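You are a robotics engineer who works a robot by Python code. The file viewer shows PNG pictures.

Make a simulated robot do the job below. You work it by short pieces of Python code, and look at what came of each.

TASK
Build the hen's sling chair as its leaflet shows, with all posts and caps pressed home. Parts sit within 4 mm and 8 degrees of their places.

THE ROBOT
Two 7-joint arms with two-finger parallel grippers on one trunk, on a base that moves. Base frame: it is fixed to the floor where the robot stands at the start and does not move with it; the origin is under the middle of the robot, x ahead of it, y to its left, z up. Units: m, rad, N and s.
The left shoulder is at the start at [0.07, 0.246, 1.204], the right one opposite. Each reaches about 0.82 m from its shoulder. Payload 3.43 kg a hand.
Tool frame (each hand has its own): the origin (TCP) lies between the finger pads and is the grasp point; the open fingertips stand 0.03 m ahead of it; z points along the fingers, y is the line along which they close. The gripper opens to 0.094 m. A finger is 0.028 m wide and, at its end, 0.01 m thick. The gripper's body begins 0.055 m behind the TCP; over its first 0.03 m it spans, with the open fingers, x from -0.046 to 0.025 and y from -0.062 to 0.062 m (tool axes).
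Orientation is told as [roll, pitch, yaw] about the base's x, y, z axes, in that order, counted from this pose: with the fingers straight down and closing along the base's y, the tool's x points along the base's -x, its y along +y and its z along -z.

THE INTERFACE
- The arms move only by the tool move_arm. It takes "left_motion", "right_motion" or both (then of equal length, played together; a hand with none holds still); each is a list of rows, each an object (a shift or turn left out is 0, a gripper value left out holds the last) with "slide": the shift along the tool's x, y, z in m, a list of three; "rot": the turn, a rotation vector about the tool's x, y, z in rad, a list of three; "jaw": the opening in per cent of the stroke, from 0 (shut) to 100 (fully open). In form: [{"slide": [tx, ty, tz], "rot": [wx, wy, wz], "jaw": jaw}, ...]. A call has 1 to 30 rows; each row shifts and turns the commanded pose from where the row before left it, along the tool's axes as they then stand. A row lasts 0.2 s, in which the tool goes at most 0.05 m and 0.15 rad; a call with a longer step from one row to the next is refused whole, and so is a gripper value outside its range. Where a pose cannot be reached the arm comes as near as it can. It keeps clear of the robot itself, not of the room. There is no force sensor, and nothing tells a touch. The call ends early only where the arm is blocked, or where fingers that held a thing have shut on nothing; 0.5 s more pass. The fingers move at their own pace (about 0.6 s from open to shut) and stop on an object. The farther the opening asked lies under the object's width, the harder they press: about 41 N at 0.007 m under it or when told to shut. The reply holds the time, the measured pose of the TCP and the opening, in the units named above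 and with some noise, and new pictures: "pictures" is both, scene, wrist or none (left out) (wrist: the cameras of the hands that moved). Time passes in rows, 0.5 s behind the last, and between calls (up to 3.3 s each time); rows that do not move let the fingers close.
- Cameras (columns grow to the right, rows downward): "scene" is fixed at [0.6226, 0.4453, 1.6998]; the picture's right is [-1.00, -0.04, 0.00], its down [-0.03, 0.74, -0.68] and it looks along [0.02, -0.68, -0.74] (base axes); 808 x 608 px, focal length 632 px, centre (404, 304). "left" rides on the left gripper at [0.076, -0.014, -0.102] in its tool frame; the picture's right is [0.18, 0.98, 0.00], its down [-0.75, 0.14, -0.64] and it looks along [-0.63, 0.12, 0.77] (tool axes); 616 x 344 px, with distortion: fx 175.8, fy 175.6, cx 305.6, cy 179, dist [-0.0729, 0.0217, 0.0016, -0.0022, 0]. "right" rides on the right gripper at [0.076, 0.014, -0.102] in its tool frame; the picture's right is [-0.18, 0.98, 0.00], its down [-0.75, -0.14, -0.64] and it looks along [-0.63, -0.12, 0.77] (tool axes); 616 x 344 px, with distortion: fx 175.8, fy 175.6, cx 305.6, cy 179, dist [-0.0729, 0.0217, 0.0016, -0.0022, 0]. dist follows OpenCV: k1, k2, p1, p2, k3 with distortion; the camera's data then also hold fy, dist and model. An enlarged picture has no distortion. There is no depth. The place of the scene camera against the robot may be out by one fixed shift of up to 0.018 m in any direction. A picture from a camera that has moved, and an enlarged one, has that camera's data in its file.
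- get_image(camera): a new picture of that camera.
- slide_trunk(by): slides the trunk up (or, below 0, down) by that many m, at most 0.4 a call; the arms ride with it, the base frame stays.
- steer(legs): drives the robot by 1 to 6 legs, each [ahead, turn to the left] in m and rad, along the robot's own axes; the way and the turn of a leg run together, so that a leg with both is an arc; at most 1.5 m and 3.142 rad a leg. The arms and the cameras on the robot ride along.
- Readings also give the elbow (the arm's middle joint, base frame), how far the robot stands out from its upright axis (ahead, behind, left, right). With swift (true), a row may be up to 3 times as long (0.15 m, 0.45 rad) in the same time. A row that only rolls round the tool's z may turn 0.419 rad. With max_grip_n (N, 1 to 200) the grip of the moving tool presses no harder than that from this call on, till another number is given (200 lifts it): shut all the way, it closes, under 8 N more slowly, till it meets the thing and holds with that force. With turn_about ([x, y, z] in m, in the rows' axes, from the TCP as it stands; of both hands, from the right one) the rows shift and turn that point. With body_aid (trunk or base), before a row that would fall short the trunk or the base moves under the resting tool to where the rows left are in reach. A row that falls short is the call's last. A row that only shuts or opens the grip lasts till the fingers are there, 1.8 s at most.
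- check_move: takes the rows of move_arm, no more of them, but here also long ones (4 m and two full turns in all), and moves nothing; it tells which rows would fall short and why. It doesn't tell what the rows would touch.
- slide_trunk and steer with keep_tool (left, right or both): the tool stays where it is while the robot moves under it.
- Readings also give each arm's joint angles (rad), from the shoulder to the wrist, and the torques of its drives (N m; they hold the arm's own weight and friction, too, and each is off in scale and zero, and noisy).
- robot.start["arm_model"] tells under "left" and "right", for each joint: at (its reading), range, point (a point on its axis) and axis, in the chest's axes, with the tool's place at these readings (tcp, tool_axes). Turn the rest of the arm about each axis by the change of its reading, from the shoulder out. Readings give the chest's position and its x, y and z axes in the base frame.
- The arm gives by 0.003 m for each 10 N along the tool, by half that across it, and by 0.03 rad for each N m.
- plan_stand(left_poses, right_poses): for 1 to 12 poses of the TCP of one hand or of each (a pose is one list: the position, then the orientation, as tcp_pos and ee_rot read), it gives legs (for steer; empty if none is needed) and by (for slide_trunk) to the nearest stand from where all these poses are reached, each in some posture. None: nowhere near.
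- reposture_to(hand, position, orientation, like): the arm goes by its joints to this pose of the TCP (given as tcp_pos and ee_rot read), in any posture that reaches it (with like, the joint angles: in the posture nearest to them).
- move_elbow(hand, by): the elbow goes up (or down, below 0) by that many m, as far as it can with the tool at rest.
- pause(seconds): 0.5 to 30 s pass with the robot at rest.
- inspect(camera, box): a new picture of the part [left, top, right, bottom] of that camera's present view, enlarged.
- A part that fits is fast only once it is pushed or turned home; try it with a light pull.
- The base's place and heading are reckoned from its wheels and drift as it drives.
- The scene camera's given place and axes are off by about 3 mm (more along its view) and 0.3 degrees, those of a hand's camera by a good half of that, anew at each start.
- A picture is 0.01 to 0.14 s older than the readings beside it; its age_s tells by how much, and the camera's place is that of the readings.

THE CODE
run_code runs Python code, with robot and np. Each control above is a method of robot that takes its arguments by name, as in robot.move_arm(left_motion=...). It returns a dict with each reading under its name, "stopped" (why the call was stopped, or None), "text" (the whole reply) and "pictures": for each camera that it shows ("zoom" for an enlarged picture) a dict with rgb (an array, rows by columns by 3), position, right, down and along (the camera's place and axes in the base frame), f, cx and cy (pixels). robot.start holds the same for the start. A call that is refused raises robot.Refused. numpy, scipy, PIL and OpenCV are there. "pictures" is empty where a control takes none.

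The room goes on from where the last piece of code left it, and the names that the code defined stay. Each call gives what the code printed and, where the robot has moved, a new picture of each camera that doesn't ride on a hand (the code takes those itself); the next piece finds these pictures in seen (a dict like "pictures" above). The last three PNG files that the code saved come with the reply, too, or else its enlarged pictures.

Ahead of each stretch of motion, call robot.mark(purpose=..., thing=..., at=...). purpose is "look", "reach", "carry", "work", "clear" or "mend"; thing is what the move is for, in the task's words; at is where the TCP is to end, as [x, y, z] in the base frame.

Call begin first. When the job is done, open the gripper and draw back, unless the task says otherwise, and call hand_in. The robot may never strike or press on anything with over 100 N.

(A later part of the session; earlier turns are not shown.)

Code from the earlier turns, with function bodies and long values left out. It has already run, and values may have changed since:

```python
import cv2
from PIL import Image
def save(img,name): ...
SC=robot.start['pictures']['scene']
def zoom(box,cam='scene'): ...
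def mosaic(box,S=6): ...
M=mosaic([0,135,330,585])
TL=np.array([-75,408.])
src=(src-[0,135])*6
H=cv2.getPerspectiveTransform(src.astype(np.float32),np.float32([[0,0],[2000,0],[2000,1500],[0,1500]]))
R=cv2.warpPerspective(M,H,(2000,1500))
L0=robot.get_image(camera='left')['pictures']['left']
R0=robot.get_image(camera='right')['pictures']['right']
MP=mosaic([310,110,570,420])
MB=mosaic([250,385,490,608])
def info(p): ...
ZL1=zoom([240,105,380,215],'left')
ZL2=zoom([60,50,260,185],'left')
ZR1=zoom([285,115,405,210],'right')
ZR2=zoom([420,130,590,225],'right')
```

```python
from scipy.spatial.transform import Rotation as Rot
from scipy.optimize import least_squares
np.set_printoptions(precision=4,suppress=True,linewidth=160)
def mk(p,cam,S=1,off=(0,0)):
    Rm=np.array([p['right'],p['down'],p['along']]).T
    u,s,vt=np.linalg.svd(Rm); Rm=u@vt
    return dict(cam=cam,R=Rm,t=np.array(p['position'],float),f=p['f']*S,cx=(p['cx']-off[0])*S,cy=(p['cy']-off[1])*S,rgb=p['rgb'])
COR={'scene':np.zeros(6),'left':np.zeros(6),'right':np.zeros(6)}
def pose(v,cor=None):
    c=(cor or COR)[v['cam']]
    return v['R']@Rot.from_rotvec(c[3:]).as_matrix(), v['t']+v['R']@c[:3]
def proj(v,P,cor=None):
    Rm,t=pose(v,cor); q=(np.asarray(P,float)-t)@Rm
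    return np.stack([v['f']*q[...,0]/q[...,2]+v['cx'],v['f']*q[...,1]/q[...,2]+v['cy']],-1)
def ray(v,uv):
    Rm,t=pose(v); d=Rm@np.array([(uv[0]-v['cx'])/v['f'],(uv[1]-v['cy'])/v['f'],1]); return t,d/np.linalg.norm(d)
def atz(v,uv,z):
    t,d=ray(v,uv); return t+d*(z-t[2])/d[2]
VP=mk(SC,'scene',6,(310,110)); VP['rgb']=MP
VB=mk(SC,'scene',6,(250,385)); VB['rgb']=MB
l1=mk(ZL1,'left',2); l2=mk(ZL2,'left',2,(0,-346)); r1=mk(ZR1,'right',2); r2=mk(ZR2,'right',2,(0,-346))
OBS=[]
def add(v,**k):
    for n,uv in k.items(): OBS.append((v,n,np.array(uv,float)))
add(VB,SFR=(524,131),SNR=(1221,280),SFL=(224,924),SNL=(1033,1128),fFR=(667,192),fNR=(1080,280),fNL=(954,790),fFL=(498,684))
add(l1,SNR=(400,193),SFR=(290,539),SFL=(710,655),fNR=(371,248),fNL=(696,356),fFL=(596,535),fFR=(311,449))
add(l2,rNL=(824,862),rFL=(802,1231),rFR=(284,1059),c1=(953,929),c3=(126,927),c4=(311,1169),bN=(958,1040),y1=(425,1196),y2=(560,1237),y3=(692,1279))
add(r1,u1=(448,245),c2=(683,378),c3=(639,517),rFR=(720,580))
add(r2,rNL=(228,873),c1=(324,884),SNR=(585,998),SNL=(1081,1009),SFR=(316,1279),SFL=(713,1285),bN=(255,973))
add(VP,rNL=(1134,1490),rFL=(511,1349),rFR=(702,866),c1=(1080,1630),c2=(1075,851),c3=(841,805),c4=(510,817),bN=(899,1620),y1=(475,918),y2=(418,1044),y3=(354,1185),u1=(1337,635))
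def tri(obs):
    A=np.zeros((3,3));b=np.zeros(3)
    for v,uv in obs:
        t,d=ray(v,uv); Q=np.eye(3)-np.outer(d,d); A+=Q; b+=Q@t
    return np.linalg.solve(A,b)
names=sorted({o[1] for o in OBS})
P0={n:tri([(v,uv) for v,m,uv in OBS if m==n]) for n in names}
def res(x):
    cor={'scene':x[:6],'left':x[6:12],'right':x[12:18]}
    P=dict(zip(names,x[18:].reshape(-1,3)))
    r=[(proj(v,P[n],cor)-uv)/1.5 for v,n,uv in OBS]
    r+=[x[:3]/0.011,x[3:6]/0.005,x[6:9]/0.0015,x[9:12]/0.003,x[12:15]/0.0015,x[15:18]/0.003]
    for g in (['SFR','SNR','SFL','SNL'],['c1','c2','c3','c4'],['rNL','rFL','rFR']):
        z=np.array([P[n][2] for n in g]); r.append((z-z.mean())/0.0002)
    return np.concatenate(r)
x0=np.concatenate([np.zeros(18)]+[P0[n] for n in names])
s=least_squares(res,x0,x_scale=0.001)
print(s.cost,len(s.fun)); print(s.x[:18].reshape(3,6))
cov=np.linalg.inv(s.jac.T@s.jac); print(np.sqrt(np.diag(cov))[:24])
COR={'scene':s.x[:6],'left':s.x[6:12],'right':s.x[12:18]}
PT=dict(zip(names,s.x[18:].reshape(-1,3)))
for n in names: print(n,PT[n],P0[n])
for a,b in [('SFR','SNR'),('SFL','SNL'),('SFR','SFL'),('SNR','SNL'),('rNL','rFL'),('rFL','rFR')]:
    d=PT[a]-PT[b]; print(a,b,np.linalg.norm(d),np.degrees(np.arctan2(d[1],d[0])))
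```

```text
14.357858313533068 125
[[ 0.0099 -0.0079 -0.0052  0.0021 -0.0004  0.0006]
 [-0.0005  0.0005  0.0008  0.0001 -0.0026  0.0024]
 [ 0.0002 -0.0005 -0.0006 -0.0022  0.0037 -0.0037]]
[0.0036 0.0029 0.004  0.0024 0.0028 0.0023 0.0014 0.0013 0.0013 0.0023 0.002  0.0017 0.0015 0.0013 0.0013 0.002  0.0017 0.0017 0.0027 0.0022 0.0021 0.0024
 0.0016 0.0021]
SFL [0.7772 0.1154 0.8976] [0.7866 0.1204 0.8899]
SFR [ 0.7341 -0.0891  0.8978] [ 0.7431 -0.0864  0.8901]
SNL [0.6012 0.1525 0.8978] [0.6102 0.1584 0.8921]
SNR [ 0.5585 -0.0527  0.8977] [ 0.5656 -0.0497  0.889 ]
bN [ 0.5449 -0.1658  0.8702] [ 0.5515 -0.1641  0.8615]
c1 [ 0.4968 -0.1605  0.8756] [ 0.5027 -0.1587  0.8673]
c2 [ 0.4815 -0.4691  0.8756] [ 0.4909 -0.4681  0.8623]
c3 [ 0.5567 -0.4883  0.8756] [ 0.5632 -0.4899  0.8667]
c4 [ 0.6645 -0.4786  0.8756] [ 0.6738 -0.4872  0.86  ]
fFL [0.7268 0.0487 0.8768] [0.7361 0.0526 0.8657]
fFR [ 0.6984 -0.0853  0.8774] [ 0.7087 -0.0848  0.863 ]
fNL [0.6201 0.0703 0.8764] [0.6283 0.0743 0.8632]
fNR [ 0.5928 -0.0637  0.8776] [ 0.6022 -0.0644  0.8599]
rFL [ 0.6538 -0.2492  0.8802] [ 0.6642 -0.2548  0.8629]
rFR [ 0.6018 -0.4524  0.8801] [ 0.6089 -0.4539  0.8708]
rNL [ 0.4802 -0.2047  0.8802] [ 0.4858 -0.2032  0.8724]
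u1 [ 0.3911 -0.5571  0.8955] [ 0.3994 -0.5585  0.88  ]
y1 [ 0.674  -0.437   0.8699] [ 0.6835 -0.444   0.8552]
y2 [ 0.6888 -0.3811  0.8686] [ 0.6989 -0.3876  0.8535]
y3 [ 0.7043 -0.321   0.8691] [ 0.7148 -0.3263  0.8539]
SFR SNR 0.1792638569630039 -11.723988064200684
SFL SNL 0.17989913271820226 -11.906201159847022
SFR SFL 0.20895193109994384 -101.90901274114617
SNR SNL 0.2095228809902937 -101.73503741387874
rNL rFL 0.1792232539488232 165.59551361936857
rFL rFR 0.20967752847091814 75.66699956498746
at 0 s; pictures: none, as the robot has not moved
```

```python
from scipy.ndimage import map_coordinates, gaussian_filter
def circ(c,r,n=72,a0=0,a1=2*np.pi):
    a=np.linspace(a0,a1,n,endpoint=False); return np.array(c)+r*np.stack([np.cos(a),np.sin(a),0*a],1)
def cfit_px(v,pts,z):
    P=np.array([atz(v,p,z) for p in pts])[:,:2]
    A=np.c_[2*P,np.ones(len(P))]; s_=np.linalg.lstsq(A,(P**2).sum(1),rcond=None)[0]
    return np.r_[s_[:2],z],np.sqrt(s_[2]+s_[:2]@s_[:2])
def zof(v,xy,uv):
    f=lambda z:proj(v,[xy[0],xy[1],z[0]])-uv
    s=least_squares(f,[0.9]); return s.x[0],s.fun
def width(v,P,wpx):
    Rm,t=pose(v); return wpx*((P-t)@Rm)[2]/v['f']
# board level from bottoms of caps / rings
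def bottom_z(v,c,r,vpix):
    f=lambda z:[proj(v,circ([c[0],c[1],z[0]],r,360))[:,1].max()-vpix]
    return least_squares(f,[0.86]).x[0]
print('cap d',width(VP,PT['c1'],111),width(VP,PT['c3'],91))
print('ring d',width(VP,PT['rNL'],120),width(VP,PT['rNL'],85))
print('socket d',width(VB,PT['SNL'],171),width(VB,PT['SNL'],89))
print('black hole',width(VP,PT['bN'],87),'yellow',width(VP,PT['y1'],73),width(VP,PT['y2'],148))
print('cup',width(VP,PT['u1'],159),width(VP,PT['u1'],113),width(VP,PT['u1'],130))
print('board',bottom_z(VP,PT['c1'],0.015,1711),bottom_z(VP,PT['c3'],0.015,874),bottom_z(VP,PT['rNL'],0.0165,1585),bottom_z(VP,PT['rFL'],0.0165,1440))
print('plate',bottom_z(VB,PT['SNL'],0.018,1259),bottom_z(VB,PT['SFR'],0.018,246))
zb=bottom_z(VP,PT['c1'],0.015,1711)
c,r=cfit_px(VP,[(672,795),(685,816),(715,827),(745,818),(760,798)],zb); print('sleeve',c,r,zof(VP,c,(725,584)))
c,r=cfit_px(VP,[(475,752),(488,773),(517,783),(545,773),(560,750)],zb); print('holder',c,r,zof(VP,c,(513,359)),zof(VP,c,(516,704)),width(VP,np.r_[c[:2],1.02],69))
print('yellow corners',[atz(VP,p,0.869) for p in [(405,864),(581,898),(366,1397),(170,1352)]],zof(VP,atz(VP,(366,1397),0.869),(367,1421)))
print('black corners',[atz(VP,p,0.869) for p in [(241,1400),(978,1590),(947,1687),(198,1487)]],atz(VP,(280,1459),0.869))
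print('board corners',[atz(VP,p,zb) for p in [(63,1511),(1221,1790),(900,497),(1390,586)]])
print('tray',tri([(VP,(948,517)),(r1,(300,508))]),tri([(VP,(1218,563)),(r1,(312,327))]),tri([(VP,(1157,795)),(r1,(631,345))]),tri([(VP,(866,742)),(r1,(586,521))]))
c,r=cfit_px(VP,[(22,800),(80,860),(180,880),(280,852),(342,775)],zb-0.006); print('roll',c,r,zof(VP,c,(124,186)))
```

```text
cap d 0.029782580399949334 0.029779481208018273
ring d 0.03302432104439686 0.023392227406447773
socket d 0.0357118938520161 0.01858689212180955
black hole 0.023544566776161156 yellow 0.023357853088127458 0.0459299017262971
cup 0.053197548651327434 0.03780706287798742 0.043494851098569605
board 0.8594713043056885 0.8589305483864035 0.8590770966460832 0.8594389464545694
plate 0.8729745760734627 0.872952254462297
sleeve [ 0.5974 -0.5092  0.8595] 0.01459402164347017 (np.float64(0.9494348693402215), array([-0.9531, -0.0365]))
holder [ 0.6647 -0.5286  0.8595] 0.014298371229796148 (np.float64(1.0194946726615104), array([-0.7039,  0.0091])) (np.float64(0.8813012382087887), array([ 0.7316, -0.0094])) 0.02119539763134313
yellow corners [array([ 0.6981, -0.4622,  0.869 ]), array([ 0.6405, -0.4482,  0.869 ]), array([ 0.6948, -0.2393,  0.869 ]), array([ 0.7524, -0.2539,  0.869 ])] (np.float64(0.8581258411874884), array([ 0.4794, -0.0296]))
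black corners [array([ 0.7303, -0.2369,  0.869 ]), array([ 0.523 , -0.1776,  0.869 ]), array([ 0.5325, -0.1453,  0.869 ]), array([ 0.7393, -0.2053,  0.869 ])] [ 0.7173 -0.216   0.869 ]
board corners [array([ 0.7778, -0.2028,  0.8595]), array([ 0.4603, -0.1217,  0.8595]), array([ 0.532 , -0.6743,  0.8595]), array([ 0.3598, -0.6292,  0.8595])]
tray [ 0.5181 -0.6362  0.8813] [ 0.4252 -0.6133  0.8814] [ 0.4552 -0.4904  0.8826] [ 0.5486 -0.5127  0.8822]
roll [ 0.7786 -0.5233  0.8535] 0.05469987337106475 (np.float64(1.0815819431547289), array([-0.6024,  0.0598]))
at 0 s; pictures: none, as the robot has not moved
```

```python
ZS=zoom([480,370,808,608]); 
ZR3=zoom([270,0,520,140],'right'); ZL3=zoom([200,0,420,125],'left')
print(info(ZR3),info(ZL3))
save(cv2.resize(ZS['rgb'],None,fx=1.5,fy=1.5,interpolation=cv2.INTER_CUBIC),'a.png')
save(cv2.resize(np.vstack([ZR3['rgb'],ZL3['rgb']]),None,fx=2,fy=2,interpolation=cv2.INTER_CUBIC),'b.png')
save(cv2.resize(R[140:590,1000:1490],None,fx=3,fy=3,interpolation=cv2.INTER_CUBIC),'c.png')
```

```text
{'position': array([ 0.161 , -0.5603,  1.2898]), 'right': array([ 0.1841,  0.9829, -0.001 ]), 'down': array([ 0.753 , -0.1404,  0.6428]), 'along': array([ 0.6317, -0.1191, -0.766 ]), 'f': 397.8, 'cx': 89.1, 'cy': 435.3, 'age_s': 0.028} {'position': array([ 0.3812, -0.019 ,  1.2483]), 'right': array([-0.1847,  0.9828, -0.0007]), 'down': array([0.7543, 0.1421, 0.641 ]), 'along': array([ 0.6301,  0.1179, -0.7675]), 'f': 440.6, 'cx': 293.4, 'cy': 483.1, 'age_s': 0.045}
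at 0 s; pictures: a.png, b.png, c.png
```

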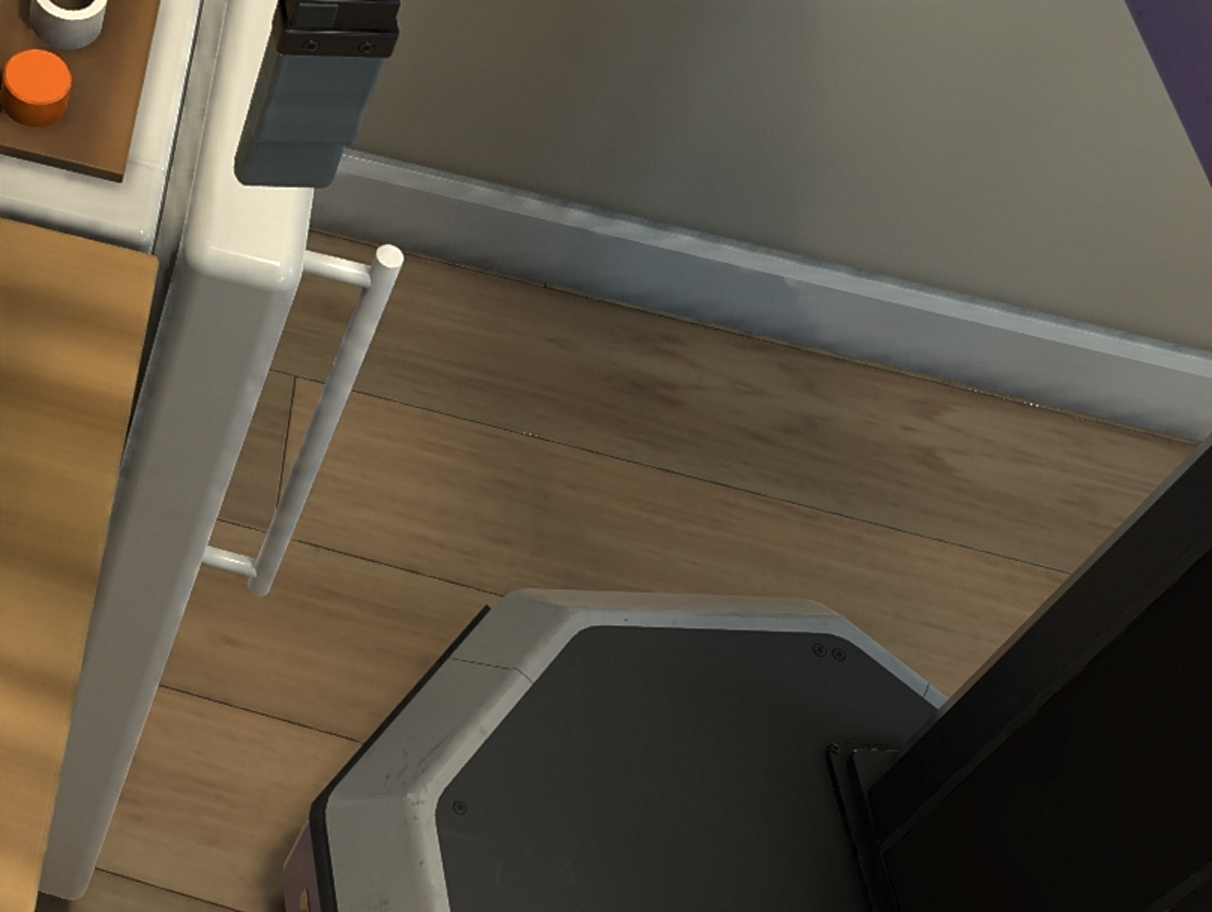

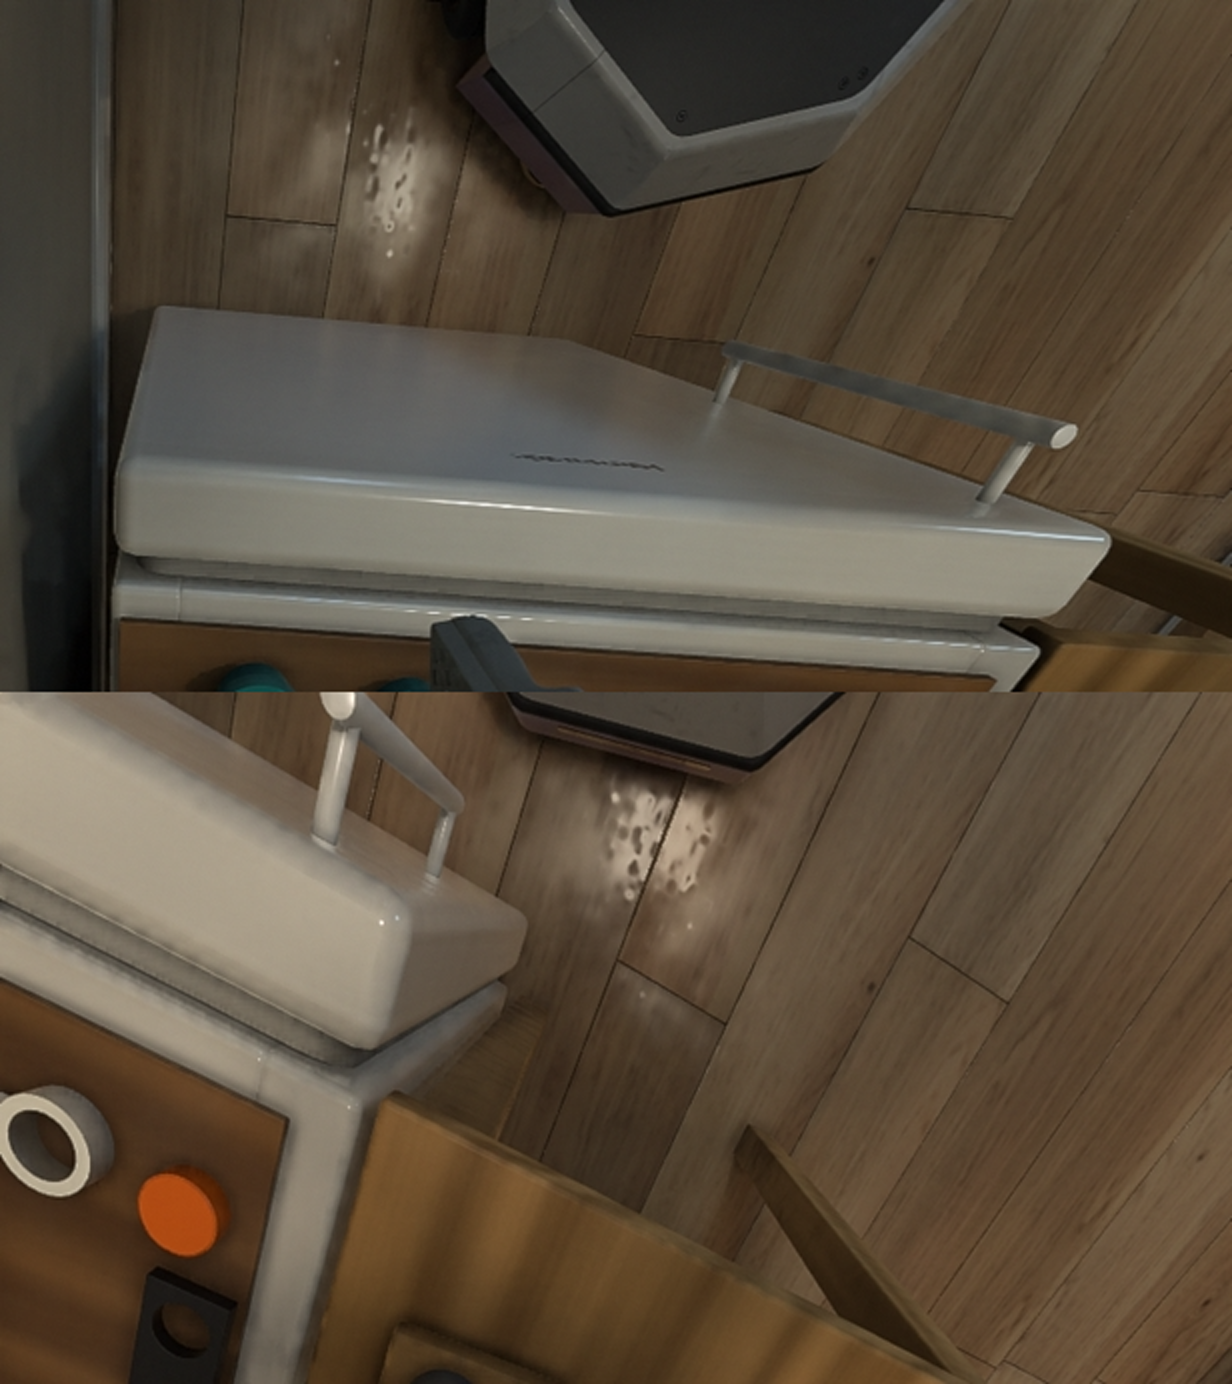

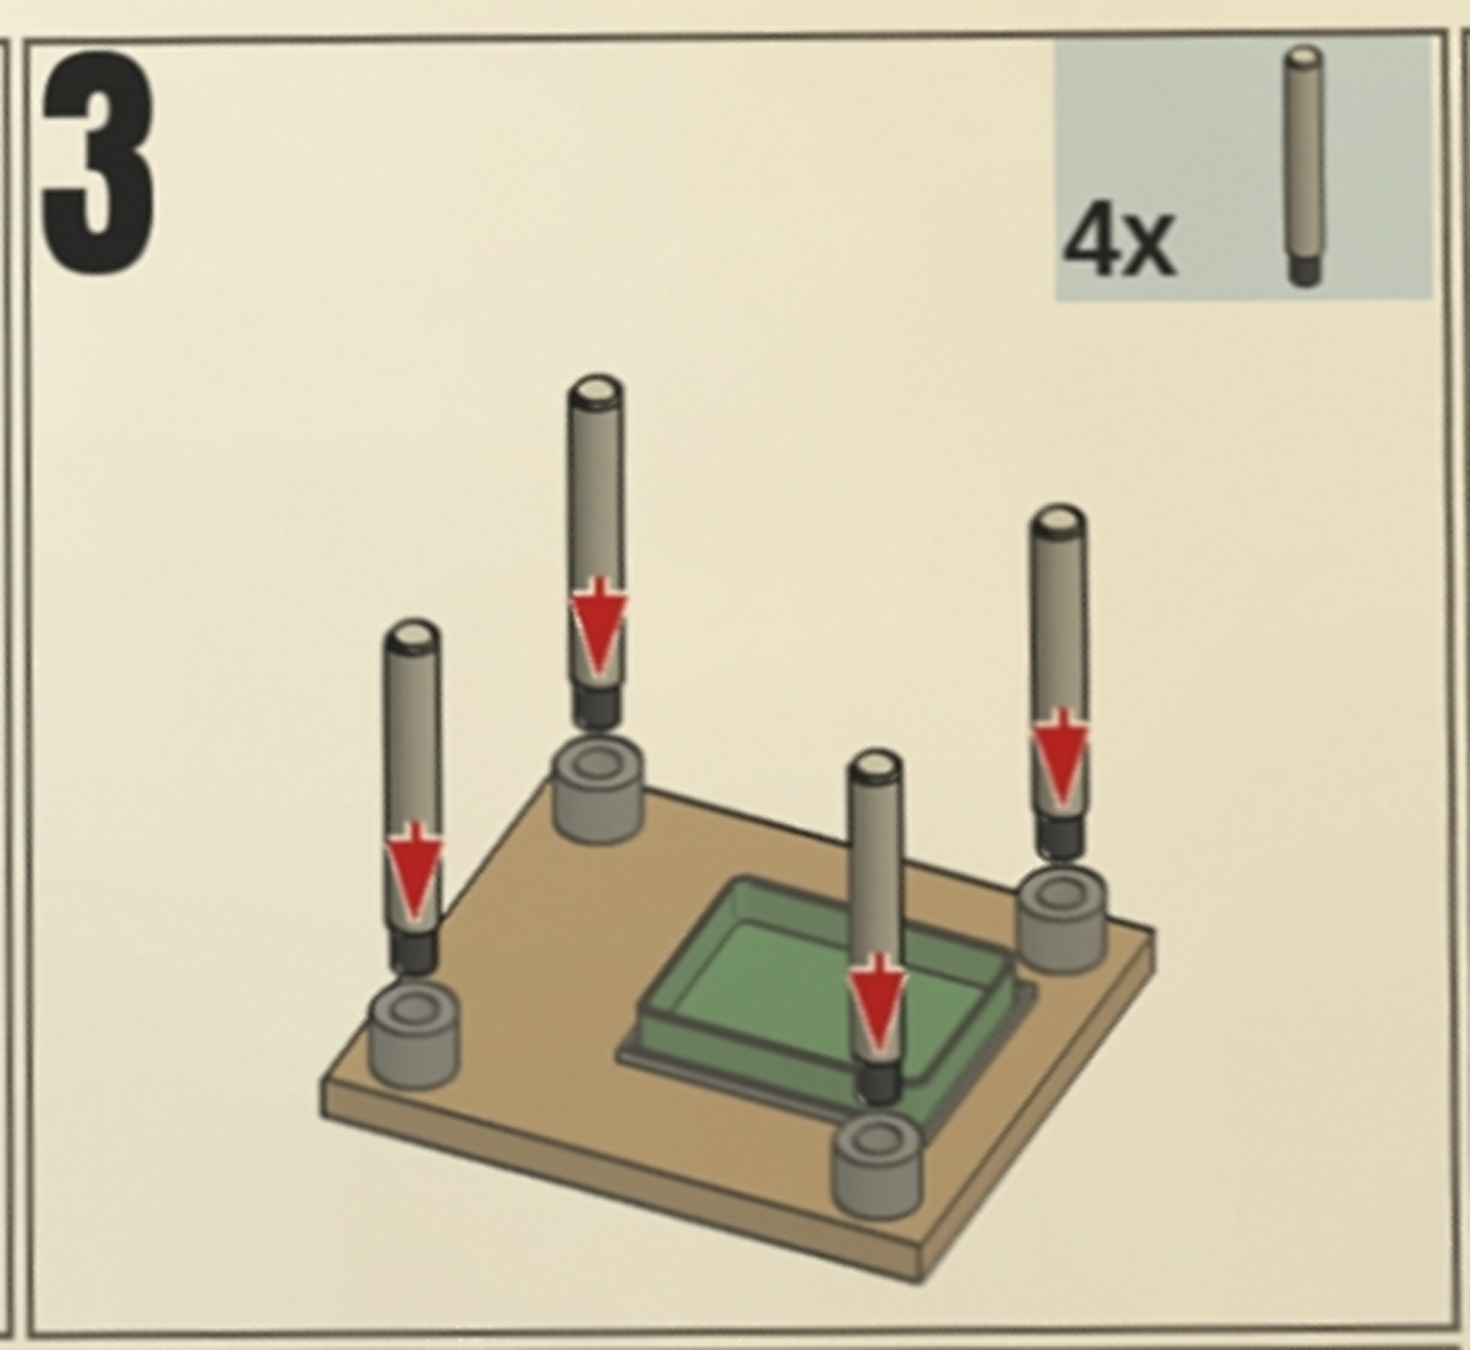

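```python
s3=mk(ZS,'scene',1.5); r3=mk(ZR3,'right',2); l3=mk(ZL3,'left',2,(0,-346)); VS=mk(SC,'scene')
a=atz(s3,(320,233),0);b=atz(s3,(1195,444),0); print('skirting',a,b,np.degrees(np.arctan2(*(a-b)[1::-1])))
TH=np.radians(-14.3); U=np.array([np.cos(TH),np.sin(TH),0]); V=np.array([-np.sin(TH),np.cos(TH),0])
print('skirt v',a@V,b@V)
print('base corner',tri([(s3,(312,805)),(r3,(607,215)),(l3,(515,703))]),tri([(r3,(822,167)),(l3,(757,768))]),tri([(s3,(487,607)),(r3,(483,78))]))
print('base low corner',tri([(s3,(283,865)),(r3,(567,211))]))
h=tri([(s3,(389,257)),(r3,(1064,436))]);print('handle',h,tri([(s3,(258,590)),(r3,(728,350))]))
d=tri([(s3,(298,280)),(r3,(1108,537))]); print('door',d,d@U)
print('table',tri([(s3,(157,258)),(l3,(383,1100))]),atz(l1,(1172,207),0.858),'leg',atz(l3,(748,1125),0))
for n,uv in dict(P1=(513,359),P2=(560,268),P3=(604,182),P4=(647,100)).items(): PT[n]=atz(VP,uv,1.0193); print(n,PT[n],PT[n]@U,PT[n]@V)
for n,uv in dict(B1=(725,584),B2=(765,490),B3=(803,401),B4=(838,316)).items(): PT[n]=atz(VP,uv,0.9493); print(n,PT[n],PT[n]@U,PT[n]@V)
# leaflet stand from right hand cam
def und(p,uv):
    K=np.array([[p['f'],0,p['cx']],[0,p['fy'],p['cy']],[0,0,1]]); q=cv2.undistortPointsIter(np.array([[uv]],float),K,p['dist'],None,None,(3,100,1e-9))[0,0]
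    return q*p['f']+[p['cx'],p['cy']]
r0=mk(R0,'right'); l0=mk(L0,'left')
e=tri([(VS,(167,570)),(r0,und(R0,(1102/2,(1188-688)/2)))]); print('leaflet BL',e,e@U,e@V)
e2=tri([(VS,(183,588)),(r0,und(R0,(1106/2,(1175-688)/2)))]); print('ledge',e2,e2@U, atz(VS,(324,307),e2[2]),atz(VS,(324,307),e2[2])@U)
print('sockets u',[PT[n]@U for n in ['SFR','SFL']])
```

```text
skirting [ 0.1448 -0.6396  0.    ] [-0.5192 -0.4705  0.    ] -14.284343514599648
skirt v -0.5839869212437685 -0.5841741738602589
base corner [ 0.2553 -0.1053  0.1722] [0.2554 0.1046 0.1816] [ 0.1207 -0.2425  0.1689]
base low corner [ 0.2532 -0.1062  0.0569]
handle [ 0.3396 -0.1121  0.8153] [ 0.3412 -0.1111  0.4757]
door [ 0.3885 -0.0849  0.8397] 0.39743687239534864
table [ 0.448  -0.0874  0.849 ] [0.5295 0.2411 0.858 ] leg [0.534  0.2081 0.    ]
P1 [ 0.6645 -0.5289  1.0193] 0.7745086558303418 -0.3483468774467734
P2 [ 0.6518 -0.578   1.0193] 0.7744065491346608 -0.3990648376148752
P3 [ 0.6394 -0.627   1.0193] 0.7744347300067689 -0.44966464905729026
P4 [ 0.6265 -0.6764  1.0193] 0.7741282058372161 -0.5006644953377836
B1 [ 0.5971 -0.5093  0.9493] 0.7043571012562032 -0.3460850422456293
B2 [ 0.5844 -0.5583  0.9493] 0.7042007982114047 -0.39664720006403237
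B3 [ 0.5717 -0.6072  0.9493] 0.7040037840570641 -0.4471443552991582
B4 [ 0.5595 -0.6563  0.9493] 0.7042308626128647 -0.4978148275710592
leaflet BL [0.8808 0.1976 1.0006] 0.8046727957527819 0.4090263693229108
ledge [0.8648 0.2097 0.9846] 0.7862247646836571 [ 0.7615 -0.2142  0.9846] 0.7908250212402126
sockets u [np.float64(0.7333179075788377), np.float64(0.7246007529753591)]
at 0 s; pictures: none, as the robot has not moved
```

```python
AM=robot.start['arm_model']
R0T=np.diag([-1.,1,-1])
def Rz(a): return Rot.from_euler('z',a).as_matrix()
def ori(yaw,tilt=0,roll=0):  # degrees; tilt>0: fingers point outward along yaw
    return Rot.from_euler('xyz',np.radians([roll,-tilt,yaw])).as_matrix()@R0T
def rpy2R(e): return Rot.from_euler('xyz',e).as_matrix()@R0T
def R2rpy(Rm): return Rot.from_matrix(Rm@R0T.T).as_euler('xyz')
def fk(h,q,full=False):
    m=AM[h]; Rm=np.eye(3); t=np.zeros(3); pts=[];axs=[]
    for i in range(7):
        a=np.array(m['axis'][i]); a=a/np.linalg.norm(a); p=np.array(m['point'][i])
        pts.append(Rm@p+t); axs.append(Rm@a)
        Ri=Rot.from_rotvec(a*(q[i]-m['at'][i])).as_matrix()
        t=Rm@(p-Ri@p)+t; Rm=Rm@Ri
    P=Rm@np.array(m['tcp'])+t; Rt=Rm@np.array(m['tool_axes']).T
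    return (P,Rt,np.array(pts),np.array(axs)) if full else (P,Rt)
def jac(h,q):
    P,Rt,pts,axs=fk(h,q,True); return np.vstack([np.cross(axs,P-pts).T,axs.T]),P,Rt,pts
def ik(h,P,Rt,q0,stand,it=150):
    x,y,th,zc=stand; Rb=Rz(th); Pl=Rb.T@(np.array(P)-[x,y,zc]); Rl=Rb.T@Rt
    rg=np.array(AM[h]['range']); q=np.array(q0,float)
    for k in range(it):
        J,p,r,pts=jac(h,q); e=np.r_[Pl-p,0.3*Rot.from_matrix(Rl@r.T).as_rotvec()]; J=J.copy(); J[3:]*=0.3
        if np.linalg.norm(e)<1e-4 and k>3: break
        Jp=J.T@np.linalg.inv(J@J.T+1e-4*np.eye(6))
        g=np.clip(rg[:,0]+0.3-q,0,None)-np.clip(q-rg[:,1]+0.3,0,None)
        dq=Jp@e+(np.eye(7)-Jp@J)@g*0.3*(k<it-40); dq*=min(1,0.15/(np.abs(dq).max()+1e-9))
        q=np.clip(q+dq,rg[:,0]+0.02,rg[:,1]-0.02)
    return q,np.linalg.norm(e),(Rb@pts[3]+[x,y,zc])
def arc(d,a): a=np.radians(a); return (d*np.sin(a)/a,d*(1-np.cos(a))/a,a,1.204)
qR=np.array(robot.start['right_joint angles'])
tests=[('tray',[0.51,-0.503,0.896],ori(-14)),('trayP',[0.68,0.054,0.91],ori(-12)),
('P1',np.r_[PT['P1'][:2],1.0],ori(-40,20)),('P4',np.r_[PT['P4'][:2],1.0],ori(-50,20)),('FL',np.r_[PT['SFL'][:2],1.02],ori(25,20)),('NL',np.r_[PT['SNL'][:2],1.02],ori(35,20)),('NR',np.r_[PT['SNR'][:2],1.02],ori(20,20)),
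('NRhi',np.r_[PT['SNR'][:2],1.14],ori(20,20)),('FLhi',np.r_[PT['SFL'][:2],1.14],ori(25,20)),('B4',np.r_[PT['B4'][:2],0.94],ori(-50,20)),
('sl0',[0.546,-0.309,0.895],ori(-104)),('sl1',[0.664,0.012,1.08],ori(78)),('sl0b',[0.546,-0.309,0.895],ori(76)),('sl1b',[0.664,0.012,1.08],ori(-102)),
('yel',[0.696,-0.351,0.89],ori(-104)),('yelP',[0.689,0.134,1.075],ori(-12)),('blk',[0.631,-0.191,0.89],ori(-16)),
('c1',[0.497,-0.16,0.892],ori(-14)),('cFL',np.r_[PT['SFL'][:2],1.08],ori(20)),('cup',[0.391,-0.557,0.91],ori(-14)),('cupP',[0.72,0.128,1.08],ori(-12))]
for st in [arc(0.085,24),arc(0.085,30)]:
    print(st,np.array(st[:2])+(Rz(st[2])@[0.07,-0.246,0])[:2],np.r_[st[:2],0]@U)
    for n,P,Rt in tests:
        q,e,el=ik('right',P,Rt,qR,st); print(n,np.round(q,2),round(e,4),np.round(el,2))
```

```text
(np.float64(0.08253603778469985), np.float64(0.017543576405382837), np.float64(0.4188790204786391), 1.204) [ 0.2465 -0.1787] 0.07564547296961037
tray [ 2.45  0.69 -1.12  1.81  0.88 -0.66 -0.99] 0.0001 [ 0.46 -0.31  1.36]
trayP [ 2.12 -0.38 -0.29  1.47  0.89 -0.91  0.54] 0.0001 [0.43 0.01 1.32]
P1 [ 2.35  0.47 -1.1   1.59  1.11 -0.7  -0.44] 0.0 [ 0.48 -0.24  1.37]
P4 [ 2.32  0.86 -1.23  1.11  1.02 -0.9  -0.21] 0.0 [ 0.46 -0.34  1.31]
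FL [ 2.19 -0.38 -0.34  1.25  0.91 -0.84 -0.07] 0.0001 [0.42 0.01 1.34]
NL [ 2.65 -0.38  0.19  1.86  0.55 -0.46 -0.06] 0.0001 [ 0.34 -0.01  1.43]
NR [ 2.91 -0.31 -0.09  2.45  1.27 -0.35 -0.92] 0.0001 [ 0.3  -0.06  1.47]
NRhi [ 2.95 -0.38 -0.12  2.43  0.85 -0.88 -0.26] 0.1933 [ 0.28 -0.05  1.46]
FLhi [ 2.36 -0.37 -0.38  1.17  0.94 -1.14  0.08] 0.0001 [ 0.4  -0.01  1.38]
B4 [ 2.47  0.87 -1.25  1.42  1.05 -0.62 -0.56] 0.0001 [ 0.44 -0.35  1.33]
sl0 [ 2.19  0.07 -0.8   2.16  1.5  -0.72  0.58] 0.0 [ 0.49 -0.12  1.35]
sl1 [ 2.58 -0.33 -0.25  1.67  0.81 -1.2  -0.94] 0.0001 [ 0.37 -0.03  1.42]
sl0b [ 2.53  0.43 -0.69  2.16  0.49 -0.32 -2.01] 0.0 [ 0.45 -0.24  1.4 ]
sl1b [ 2.58 -0.34 -0.26  1.67  0.83 -1.2   2.2 ] 0.0001 [ 0.37 -0.03  1.42]
yel [ 1.92  0.21 -0.87  1.5   1.33 -1.03  1.11] 0.0 [ 0.52 -0.14  1.28]
yelP [ 2.35 -0.37 -0.17  1.22  0.81 -1.37  0.99] 0.0001 [0.4  0.   1.37]
blk [ 2.17 -0.1  -0.56  1.94  1.22 -0.7  -0.34] 0.0001 [ 0.47 -0.06  1.35]
c1 [ 2.43 -0.05 -0.33  2.42  1.46 -0.29 -0.87] 0.0 [ 0.44 -0.09  1.4 ]
cFL [ 1.99 -0.25 -0.47  0.65  1.05 -1.7   0.52] 0.0001 [ 0.47 -0.01  1.3 ]
cup [ 2.78  0.8  -1.52  1.88  0.83 -0.64 -1.3 ] 0.0 [ 0.4  -0.36  1.37]
cupP [ 2.24 -0.38 -0.31  1.06  0.93 -1.48  0.98] 0.0001 [0.42 0.   1.35]
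(np.float64(0.08116902097686662), np.float64(0.021749173621176263), np.float64(0.5235987755982988), 1.204) [ 0.2648 -0.1563] 0.07328203381751187
tray [ 2.58  0.81 -1.3   1.78  0.87 -0.68 -1.04] 0.0 [ 0.47 -0.3   1.35]
trayP [ 2.13 -0.37 -0.41  1.61  1.07 -0.9   0.38] 0.0001 [0.43 0.05 1.33]
P1 [ 2.45  0.6  -1.23  1.58  1.08 -0.69 -0.49] 0.0 [ 0.49 -0.24  1.37]
P4 [ 2.48  1.   -1.41  1.06  1.01 -0.92 -0.23] 0.0 [ 0.47 -0.34  1.31]
FL [ 2.22 -0.38 -0.48  1.41  1.11 -0.84 -0.24] 0.0001 [0.42 0.04 1.35]
NL [ 2.7  -0.37  0.08  1.99  0.76 -0.44 -0.26] 0.0001 [0.33 0.01 1.43]
NR [ 2.95 -0.18 -0.21  2.49  1.18 -0.26 -0.97] 0.0229 [ 0.31 -0.08  1.48]
NRhi [ 2.95 -0.38 -0.3   2.49  0.93 -0.93 -0.35] 0.1871 [ 0.28 -0.03  1.47]
FLhi [ 2.4  -0.38 -0.53  1.33  1.08 -1.13 -0.05] 0.0001 [0.4  0.03 1.39]
B4 [ 2.64  0.99 -1.47  1.36  1.06 -0.66 -0.59] 0.0 [ 0.45 -0.35  1.32]
sl0 [ 2.23  0.23 -0.91  2.19  1.49 -0.69  0.47] 0.0 [ 0.51 -0.12  1.36]
sl1 [ 2.6  -0.33 -0.4   1.79  0.89 -1.18 -1.04] 0.0001 [ 0.37 -0.    1.43]
sl0b [ 2.63  0.54 -0.88  2.19  0.44 -0.29 -2.07] 0.0 [ 0.46 -0.24  1.4 ]
sl1b [ 2.6  -0.33 -0.4   1.79  0.9  -1.18  2.09] 0.0001 [ 0.37 -0.    1.43]
yel [ 1.96  0.35 -0.92  1.55  1.33 -1.    1.03] 0.0 [ 0.54 -0.14  1.29]
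yelP [ 2.4  -0.36 -0.29  1.39  0.89 -1.32  0.88] 0.0001 [0.39 0.03 1.39]
blk [ 2.21  0.04 -0.64  2.    1.21 -0.64 -0.45] 0.0 [ 0.49 -0.06  1.36]
c1 [ 2.52  0.24 -0.45  2.48  1.49 -0.09 -1.17] 0.0001 [ 0.46 -0.13  1.42]
cFL [ 2.11 -0.24 -0.55  0.94  1.07 -1.58  0.36] 0.0 [0.46 0.02 1.33]
cup [ 2.89  0.88 -1.75  1.81  0.89 -0.7  -1.35] 0.0 [ 0.42 -0.35  1.36]
cupP [ 2.29 -0.38 -0.46  1.25  1.04 -1.44  0.85] 0.0001 [0.41 0.04 1.36]
at 0 s; pictures: none, as the robot has not moved
```

```python
def xy(n,z): return np.r_[PT[n][:2],z]
tests=[('tray',[0.51,-0.503,0.896],ori(-14)),('trayP',[0.68,0.054,0.91],ori(-12)),
('P3',xy('P3',1.0),ori(-40,10)),('P4',xy('P4',1.0),ori(-45,15)),('FL',xy('SFL',1.02),ori(20,15)),('NL',xy('SNL',1.02),ori(30,10)),('NR',xy('SNR',1.05),ori(10,0)),
('NRhi',xy('SNR',1.15),ori(10,0)),('FLhi',xy('SFL',1.15),ori(20,15)),('NLhi',xy('SNL',1.15),ori(30,10)),('B4',xy('B4',0.955),ori(-45,10)),
('sl1',[0.664,0.012,1.08],ori(78)),('yelP',[0.689,0.134,1.04],ori(-12)),
('c1',[0.497,-0.16,0.892],ori(-14)),('cFL',xy('SFL',1.06),ori(20)),('cNL',xy('SNL',1.06),ori(20)),('cupP',[0.72,0.128,1.06],ori(-12))]
rg=np.array(AM['right']['range'])
for st in [arc(0.09,22),arc(0.09,27),arc(0.085,32),arc(0.06,35)]:
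    st=st[:3]+(1.245,)
    print(np.array(st),np.array(st[:2])+(Rz(st[2])@[0.07,-0.246,0])[:2],np.r_[st[:2],0]@U)
    for n,P,Rt in tests:
        q,e,el=ik('right',P,Rt,qR,st); print('  ',n,np.round(q,2),round(e,4),np.round(el,2))
```

```text
[0.0878 0.0171 0.384  1.245 ] [ 0.2449 -0.1848] 0.08086850013439542
   tray [ 2.35  0.76 -0.98  1.76  0.89 -0.57 -1.03] 0.0 [ 0.46 -0.33  1.37]
   trayP [ 2.01 -0.38 -0.25  1.39  0.82 -0.83  0.57] 0.0001 [0.45 0.   1.34]
   P3 [ 2.19  0.82 -1.06  1.1   0.99 -1.03 -0.22] 0.0 [ 0.47 -0.34  1.34]
   P4 [ 2.2   0.94 -1.08  1.    0.98 -0.97 -0.21] 0.0 [ 0.46 -0.37  1.32]
   FL [ 2.06 -0.38 -0.32  1.09  0.8  -0.92  0.16] 0.0001 [0.44 0.   1.35]
   NL [ 2.48 -0.38  0.21  1.69  0.37 -0.65  0.28] 0.0001 [ 0.38 -0.01  1.44]
   NR [ 2.75 -0.35 -0.12  2.19  0.83 -0.78 -0.08] 0.0001 [ 0.33 -0.05  1.49]
   NRhi [ 2.95 -0.15 -0.05  2.14  0.48 -1.05  0.34] 0.0366 [ 0.31 -0.11  1.52]
   FLhi [ 2.26 -0.38 -0.35  1.05  0.88 -1.22  0.27] 0.0001 [ 0.42 -0.01  1.4 ]
   NLhi [ 2.75 -0.35  0.22  1.65  0.52 -1.01  0.35] 0.0001 [ 0.33 -0.04  1.48]
   B4 [ 2.29  0.94 -1.12  1.23  0.97 -0.86 -0.39] 0.0 [ 0.45 -0.37  1.33]
   sl1 [ 2.51 -0.35 -0.21  1.67  0.8  -1.09 -0.97] 0.0001 [ 0.38 -0.03  1.45]
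   yelP [ 2.21 -0.38 -0.1   1.21  0.69 -1.19  0.97] 0.0001 [ 0.42 -0.    1.38]
   c1 [ 2.36  0.39 -0.15  2.34  1.28  0.19 -1.13] 0.0 [ 0.48 -0.21  1.41]
   cFL [ 1.89 -0.29 -0.44  0.64  0.99 -1.58  0.48] 0.0 [ 0.47 -0.02  1.31]
   cNL [ 2.48 -0.36  0.18  1.54  0.49 -1.04  0.55] 0.0001 [ 0.38 -0.01  1.44]
   cupP [ 2.14 -0.38 -0.23  1.06  0.82 -1.34  0.96] 0.0001 [0.43 0.   1.37]
[0.0867 0.0208 0.4712 1.245 ] [ 0.2608 -0.1666] 0.0788776969094837
   tray [ 2.47  0.86 -1.14  1.75  0.87 -0.58 -1.07] 0.0 [ 0.47 -0.33  1.37]
   trayP [ 2.02 -0.38 -0.36  1.51  1.02 -0.83  0.41] 0.0001 [0.45 0.04 1.34]
   P3 [ 2.3   0.94 -1.17  1.08  0.96 -1.04 -0.24] 0.0 [ 0.48 -0.34  1.34]
   P4 [ 2.33  1.06 -1.21  0.95  0.96 -0.99 -0.22] 0.0 [ 0.46 -0.36  1.32]
   FL [ 2.1  -0.37 -0.43  1.25  0.97 -0.89  0.01] 0.0001 [0.44 0.03 1.36]
   NL [ 2.52 -0.38  0.11  1.8   0.54 -0.61  0.12] 0.0001 [0.37 0.01 1.45]
   NR [ 2.76 -0.35 -0.24  2.27  0.9  -0.78 -0.18] 0.0001 [ 0.33 -0.02  1.49]
   NRhi [ 2.95 -0.38 -0.27  2.22  0.83 -1.13  0.05] 0.0321 [ 0.29 -0.04  1.51]
   FLhi [ 2.31 -0.37 -0.45  1.21  0.98 -1.18  0.16] 0.0001 [0.41 0.02 1.41]
   NLhi [ 2.8  -0.35  0.12  1.76  0.6  -0.98  0.26] 0.0001 [ 0.32 -0.02  1.49]
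   B4 [ 2.43  1.06 -1.28  1.19  0.96 -0.89 -0.41] 0.0 [ 0.46 -0.37  1.33]
   sl1 [ 2.53 -0.34 -0.32  1.77  0.87 -1.07 -1.07] 0.0001 [ 0.38 -0.01  1.45]
   yelP [ 2.26 -0.38 -0.21  1.36  0.81 -1.14  0.85] 0.0001 [0.42 0.03 1.4 ]
   c1 [ 2.45  0.6  -0.28  2.39  1.1   0.31 -1.15] 0.0 [ 0.49 -0.24  1.41]
   cFL [ 2.   -0.28 -0.5   0.89  1.03 -1.46  0.34] 0.0 [0.47 0.01 1.34]
   cNL [ 2.53 -0.36  0.08  1.66  0.59 -0.99  0.45] 0.0001 [0.37 0.01 1.45]
   cupP [ 2.2  -0.38 -0.34  1.22  0.92 -1.28  0.85] 0.0001 [0.43 0.03 1.38]
[0.0806 0.0231 0.5585 1.245 ] [ 0.2704 -0.1484] 0.07243850135055274
   tray [ 2.58  0.95 -1.3   1.71  0.86 -0.61 -1.08] 0.0 [ 0.47 -0.32  1.36]
   trayP [ 2.02 -0.35 -0.46  1.59  1.16 -0.84  0.29] 0.0001 [0.45 0.06 1.34]
   P3 [ 2.43  1.06 -1.32  1.01  0.95 -1.06 -0.24] 0.0001 [ 0.48 -0.33  1.33]
   P4 [ 2.49  1.18 -1.4   0.86  0.95 -1.03 -0.21] 0.0 [ 0.46 -0.36  1.31]
   FL [ 2.11 -0.34 -0.53  1.35  1.09 -0.88 -0.11] 0.0001 [0.44 0.06 1.37]
   NL [ 2.54 -0.37  0.01  1.88  0.69 -0.59 -0.02] 0.0001 [0.36 0.04 1.45]
   NR [ 2.74 -0.35 -0.37  2.33  0.97 -0.78 -0.28] 0.0001 [ 0.34 -0.    1.49]
   NRhi [ 2.95 -0.38 -0.4   2.28  0.84 -1.13 -0.01] 0.0275 [ 0.29 -0.02  1.51]
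   FLhi [ 2.31 -0.37 -0.59  1.32  1.09 -1.18  0.06] 0.0001 [0.41 0.04 1.41]
   NLhi [ 2.83 -0.34  0.01  1.85  0.65 -0.96  0.19] 0.0001 [ 0.31 -0.01  1.5 ]
   B4 [ 2.59  1.16 -1.48  1.11  0.97 -0.93 -0.41] 0.0 [ 0.46 -0.36  1.32]
   sl1 [ 2.54 -0.28 -0.4   1.84  0.87 -1.04 -1.12] 0.0001 [0.39 0.01 1.46]
   yelP [ 2.27 -0.38 -0.35  1.46  0.94 -1.13  0.74] 0.0001 [0.41 0.05 1.4 ]
   c1 [ 2.58  0.74 -0.46  2.42  1.02  0.35 -1.19] 0.0 [ 0.49 -0.25  1.4 ]
   cFL [ 2.05 -0.23 -0.56  1.04  1.06 -1.41  0.25] 0.0 [0.47 0.04 1.35]
   cNL [ 2.56 -0.35 -0.03  1.75  0.68 -0.97  0.35] 0.0001 [0.37 0.03 1.46]
   cupP [ 2.2  -0.38 -0.49  1.33  1.06 -1.28  0.74] 0.0001 [0.42 0.06 1.39]
[0.0563 0.0178 0.6109 1.245 ] [ 0.2548 -0.1436] 0.05020439450599956
   tray [ 2.59  0.99 -1.33  1.65  0.87 -0.65 -1.03] 0.0 [ 0.47 -0.31  1.36]
   trayP [ 1.97 -0.28 -0.53  1.54  1.18 -0.88  0.29] 0.0 [0.44 0.07 1.33]
   P3 [ 2.45  1.14 -1.35  0.9   0.94 -1.12 -0.17] 0.0 [ 0.47 -0.33  1.31]
   P4 [ 2.53  1.27 -1.45  0.73  0.95 -1.09 -0.13] 0.0 [ 0.45 -0.36  1.29]
   FL [ 2.06 -0.26 -0.58  1.28  1.1  -0.91 -0.09] 0.0 [0.44 0.06 1.36]
   NL [ 2.49 -0.38 -0.11  1.85  0.81 -0.64 -0.11] 0.0001 [0.35 0.05 1.44]
   NR [ 2.66 -0.33 -0.47  2.28  1.01 -0.83 -0.32] 0.0001 [0.33 0.01 1.48]
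   NRhi [ 2.93 -0.38 -0.5   2.23  0.84 -1.14 -0.03] 0.0001 [ 0.27 -0.02  1.51]
   FLhi [ 2.26 -0.29 -0.65  1.25  1.1  -1.21  0.06] 0.0 [0.41 0.04 1.41]
   NLhi [ 2.77 -0.35 -0.11  1.81  0.73 -0.99  0.12] 0.0001 [0.3  0.01 1.49]
   B4 [ 2.62  1.22 -1.55  1.02  0.99 -0.98 -0.34] 0.0 [ 0.45 -0.35  1.31]
   sl1 [ 2.49 -0.22 -0.48  1.79  0.87 -1.06 -1.12] 0.0 [0.38 0.01 1.46]
   yelP [ 2.19 -0.37 -0.5   1.4   1.07 -1.21  0.69] 0.0001 [0.4  0.07 1.38]
   c1 [ 2.57  0.69 -0.51  2.37  1.15  0.25 -1.23] 0.0 [ 0.48 -0.23  1.41]
   cFL [ 1.99 -0.14 -0.61  0.94  1.07 -1.45  0.27] 0.0 [0.46 0.03 1.34]
   cNL [ 2.5  -0.35 -0.14  1.71  0.76 -1.01  0.29] 0.0001 [0.35 0.04 1.45]
   cupP [ 2.13 -0.33 -0.6   1.27  1.13 -1.34  0.73] 0.0001 [0.41 0.06 1.37]
at 0 s; pictures: none, as the robot has not moved
```

```python
def edgepts(img,uv,nrm,w,sig=0.8,pol=0):
    ss=np.arange(-w,w+0.01,0.25); tg=np.stack([-nrm[:,1],nrm[:,0]],1)
    prof=0
    for o in (-1,0,1):
        X=uv[:,None,:]+ss[None,:,None]*nrm[:,None,:]+o*tg[:,None,:]-0.5
        prof=prof+np.stack([map_coordinates(img[...,c],[X[...,1],X[...,0]],order=1,mode='nearest') for c in range(3)],-1)/3
    d=gaussian_filter(prof,(0,sig*4,0),order=(0,1,0),mode='nearest')*4
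    g=np.linalg.norm(d,axis=-1)
    if pol: g=g*(np.sign(d.sum(-1))==pol)
    k=np.clip((g*np.exp(-0.5*(ss/(1.2*w))**2)).argmax(1),1,len(ss)-2); i=np.arange(len(uv))
    for _ in range(3): k=np.clip(k+(g[i,k+1]>g[i,k])*1-(g[i,k-1]>g[i,k])*1,1,len(ss)-2)
    a,b,c=g[i,k-1],g[i,k],g[i,k+1]; o=np.clip(0.5*(a-c)/(a-2*b+c-1e-9),-1,1)
    s_=ss[k]+0.25*o; H,W=img.shape[:2]
    ok=(k>1)&(k<len(ss)-2)&(uv[:,0]>2)&(uv[:,0]<W-2)&(uv[:,1]>2)&(uv[:,1]<H-2)
    return uv+s_[:,None]*nrm,b*ok
def fit(model,x0,views,ws=(6,3,2),thr=2.5,prior=None,verbose=True,sc=0.5):
    # model(x,view) -> list of polylines (N,3) or (polyline,polarity)
    x=np.array(x0,float); imgs=[v['rgb'].astype(np.float32) for v in views]
    cv=lambda c:c[0] if isinstance(c,tuple) else c
    for w in ws:
        D=[]
        for v,img in zip(views,imgs):
            E=[];N=[];G=[]
            for c in model(x,v):
                uv=proj(v,cv(c)); t=np.gradient(uv,axis=0); t/=np.linalg.norm(t,axis=1)[:,None]+1e-12; n=np.stack([t[:,1],-t[:,0]],1)
                e,g=edgepts(img,uv,n,w,pol=c[1] if isinstance(c,tuple) else 0); E.append(e);N.append(n);G.append(g)
            D.append((np.vstack(E),np.vstack(N),np.concatenate(G)>thr))
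        def rs(x):
            r=[(((proj(v,np.vstack([cv(c) for c in model(x,v)]))-e)*n).sum(1))[ok] for v,(e,n,ok) in zip(views,D)]
            if prior is not None: r.append(np.repeat(prior(x)/10,100))
            return np.concatenate(r)
        s=least_squares(rs,x,loss='cauchy',f_scale=sc,x_scale=0.001); x=s.x
    for v,d in zip(views,D): v['ov']=[proj(v,cv(c)) for c in model(x,v)]
    if verbose: print('fit',x,'n',sum(d[2].sum() for d in D),'/',sum(len(d[2]) for d in D),'med',round(float(np.median(np.abs(s.fun[:sum(d[2].sum() for d in D)]))),2))
    return x
def draw(v,curves=None,S=1,col=(255,0,255),base=None):
    im=cv2.resize(v['rgb'],None,fx=S,fy=S,interpolation=cv2.INTER_CUBIC) if base is None else base
    im=np.ascontiguousarray(im)
    for uv in (curves if curves is not None else v['ov']):
        for p in uv:
            if np.all(np.abs(p)<5000): cv2.circle(im,(int(round((p[0]*S-0.5)*16)),int(round((p[1]*S-0.5)*16))),14,col,-1,cv2.LINE_AA,4)
    return im
def seg(a,b,n=20): return np.linspace(a,b,n)
def rect(c,a,hx,hy,m=0.006,n=20):
    u=np.array([np.cos(a),np.sin(a),0]); w=np.array([-u[1],u[0],0]); c=np.array(c)
    return [seg(c+s*hx*u-(hy-m)*w,c+s*hx*u+(hy-m)*w,n) for s in (1,-1)]+[seg(c+s*hy*w-(hx-m)*u,c+s*hy*w+(hx-m)*u,n) for s in (1,-1)]
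SG={'SFR':(1,-1),'SNR':(-1,-1),'SFL':(1,1),'SNL':(-1,1)}
def sock(x,n): return np.r_[x[:3]]+Rz(x[3])@[0.09*SG[n][0],0.105*SG[n][1],0]
def m_plate(x,v): return [circ(sock(x,n),r,48) for n in SG for r in (x[4],x[5])]
c=np.mean([PT[n] for n in SG],0)
XP=fit(m_plate,np.r_[c,np.radians(-11.8),0.018,0.0093],[VB]); ov=VB['ov']; print(np.degrees(XP[3]))
def m_frame(x,v): return rect([x[0],x[1],XP[2]-0.021],x[2],x[3],x[4])+rect([x[0],x[1],XP[2]-0.021],x[2],x[3]-x[5],x[4]-x[5])
c=np.mean([PT[n] for n in ['fFL','fFR','fNL','fNR']],0)
XF=fit(m_frame,[c[0],c[1],XP[3],0.054,0.0685,0.003],[VB],ws=(4,3,2)); ov=ov+VB['ov']; print(Rz(-XP[3])[:2,:2]@(XF[:2]-XP[:2]))
save(draw(VB,ov),'a.png')
def m_tray(x,v): return rect([x[0],x[1],0.8815],x[2],x[3],x[4],0.01)+rect([x[0],x[1],0.8815],x[2],x[3]-x[5],x[4]-x[5],0.01)
XT=fit(m_tray,[0.4868,-0.5631,TH,0.05,0.065,0.003],[VP],ws=(4,3,2)); ov=VP['ov']
c=(PT['rNL']+PT['rFR'])/2
XS=fit(m_plate,np.r_[c,TH,0.0165,0.0117],[VP]); ov=ov+VP['ov']; print(np.degrees(XS[3]))
PT['u2']=atz(VP,(1286,810),PT['u1'][2])
for n,rr in [('B1',(0.0149,0.0112)),('B2',(0.0149,0.0112)),('B3',(0.0149,0.0112)),('B4',(0.0149,0.0112)),('u1',(0.0266,0.019)),('u2',(0.0266,0.019))]:
    z=PT[n][2]; x=fit(lambda x,v:[circ([x[0],x[1],z],r,48) for r in x[2:]],np.r_[PT[n][:2],rr],[VP],ws=(4,3,2)); PT[n]=np.r_[x[:2],z]; ov=ov+VP['ov']
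save(draw(VP,ov),'b.png')
st=arc(0.06,30)[:3]+(1.249,)
print(ik('left',[0.43,0.30,1.14],ori(-45,55),robot.start['left_joint angles'],st))
```

```text
fit [ 0.6678  0.0304  0.8953 -0.2059  0.018   0.0095] n 383 / 384 med 0.18
-11.798568555128286
fit [ 0.6594 -0.0074 -0.2061  0.0539  0.0678  0.0028] n 140 / 160 med 0.24
[-0.0005 -0.0387]
fit [ 0.4865 -0.5632 -0.2521  0.0498  0.0646  0.0028] n 158 / 160 med 0.23
fit [ 0.5406 -0.3306  0.8775 -0.2512  0.0165  0.0116] n 382 / 384 med 0.21
-14.395378840722381
fit [ 0.597  -0.5089  0.0154  0.0114] n 96 / 96 med 0.09
fit [ 0.5844 -0.558   0.0154  0.0114] n 96 / 96 med 0.07
fit [ 0.5718 -0.6071  0.0154  0.0113] n 96 / 96 med 0.08
fit [ 0.5592 -0.6561  0.0154  0.0114] n 96 / 96 med 0.06
fit [ 0.3906 -0.557   0.0264  0.0187] n 90 / 96 med 0.09
fit [ 0.4161 -0.4689  0.0264  0.0187] n 96 / 96 med 0.09
(array([ 2.0654,  1.0033,  1.0332,  2.129 , -0.7466, -0.528 , -0.5045]), np.float64(1.644418085713355e-05), array([0.0206, 0.545 , 1.3197]))
at 0 s; pictures: a.png, b.png
```

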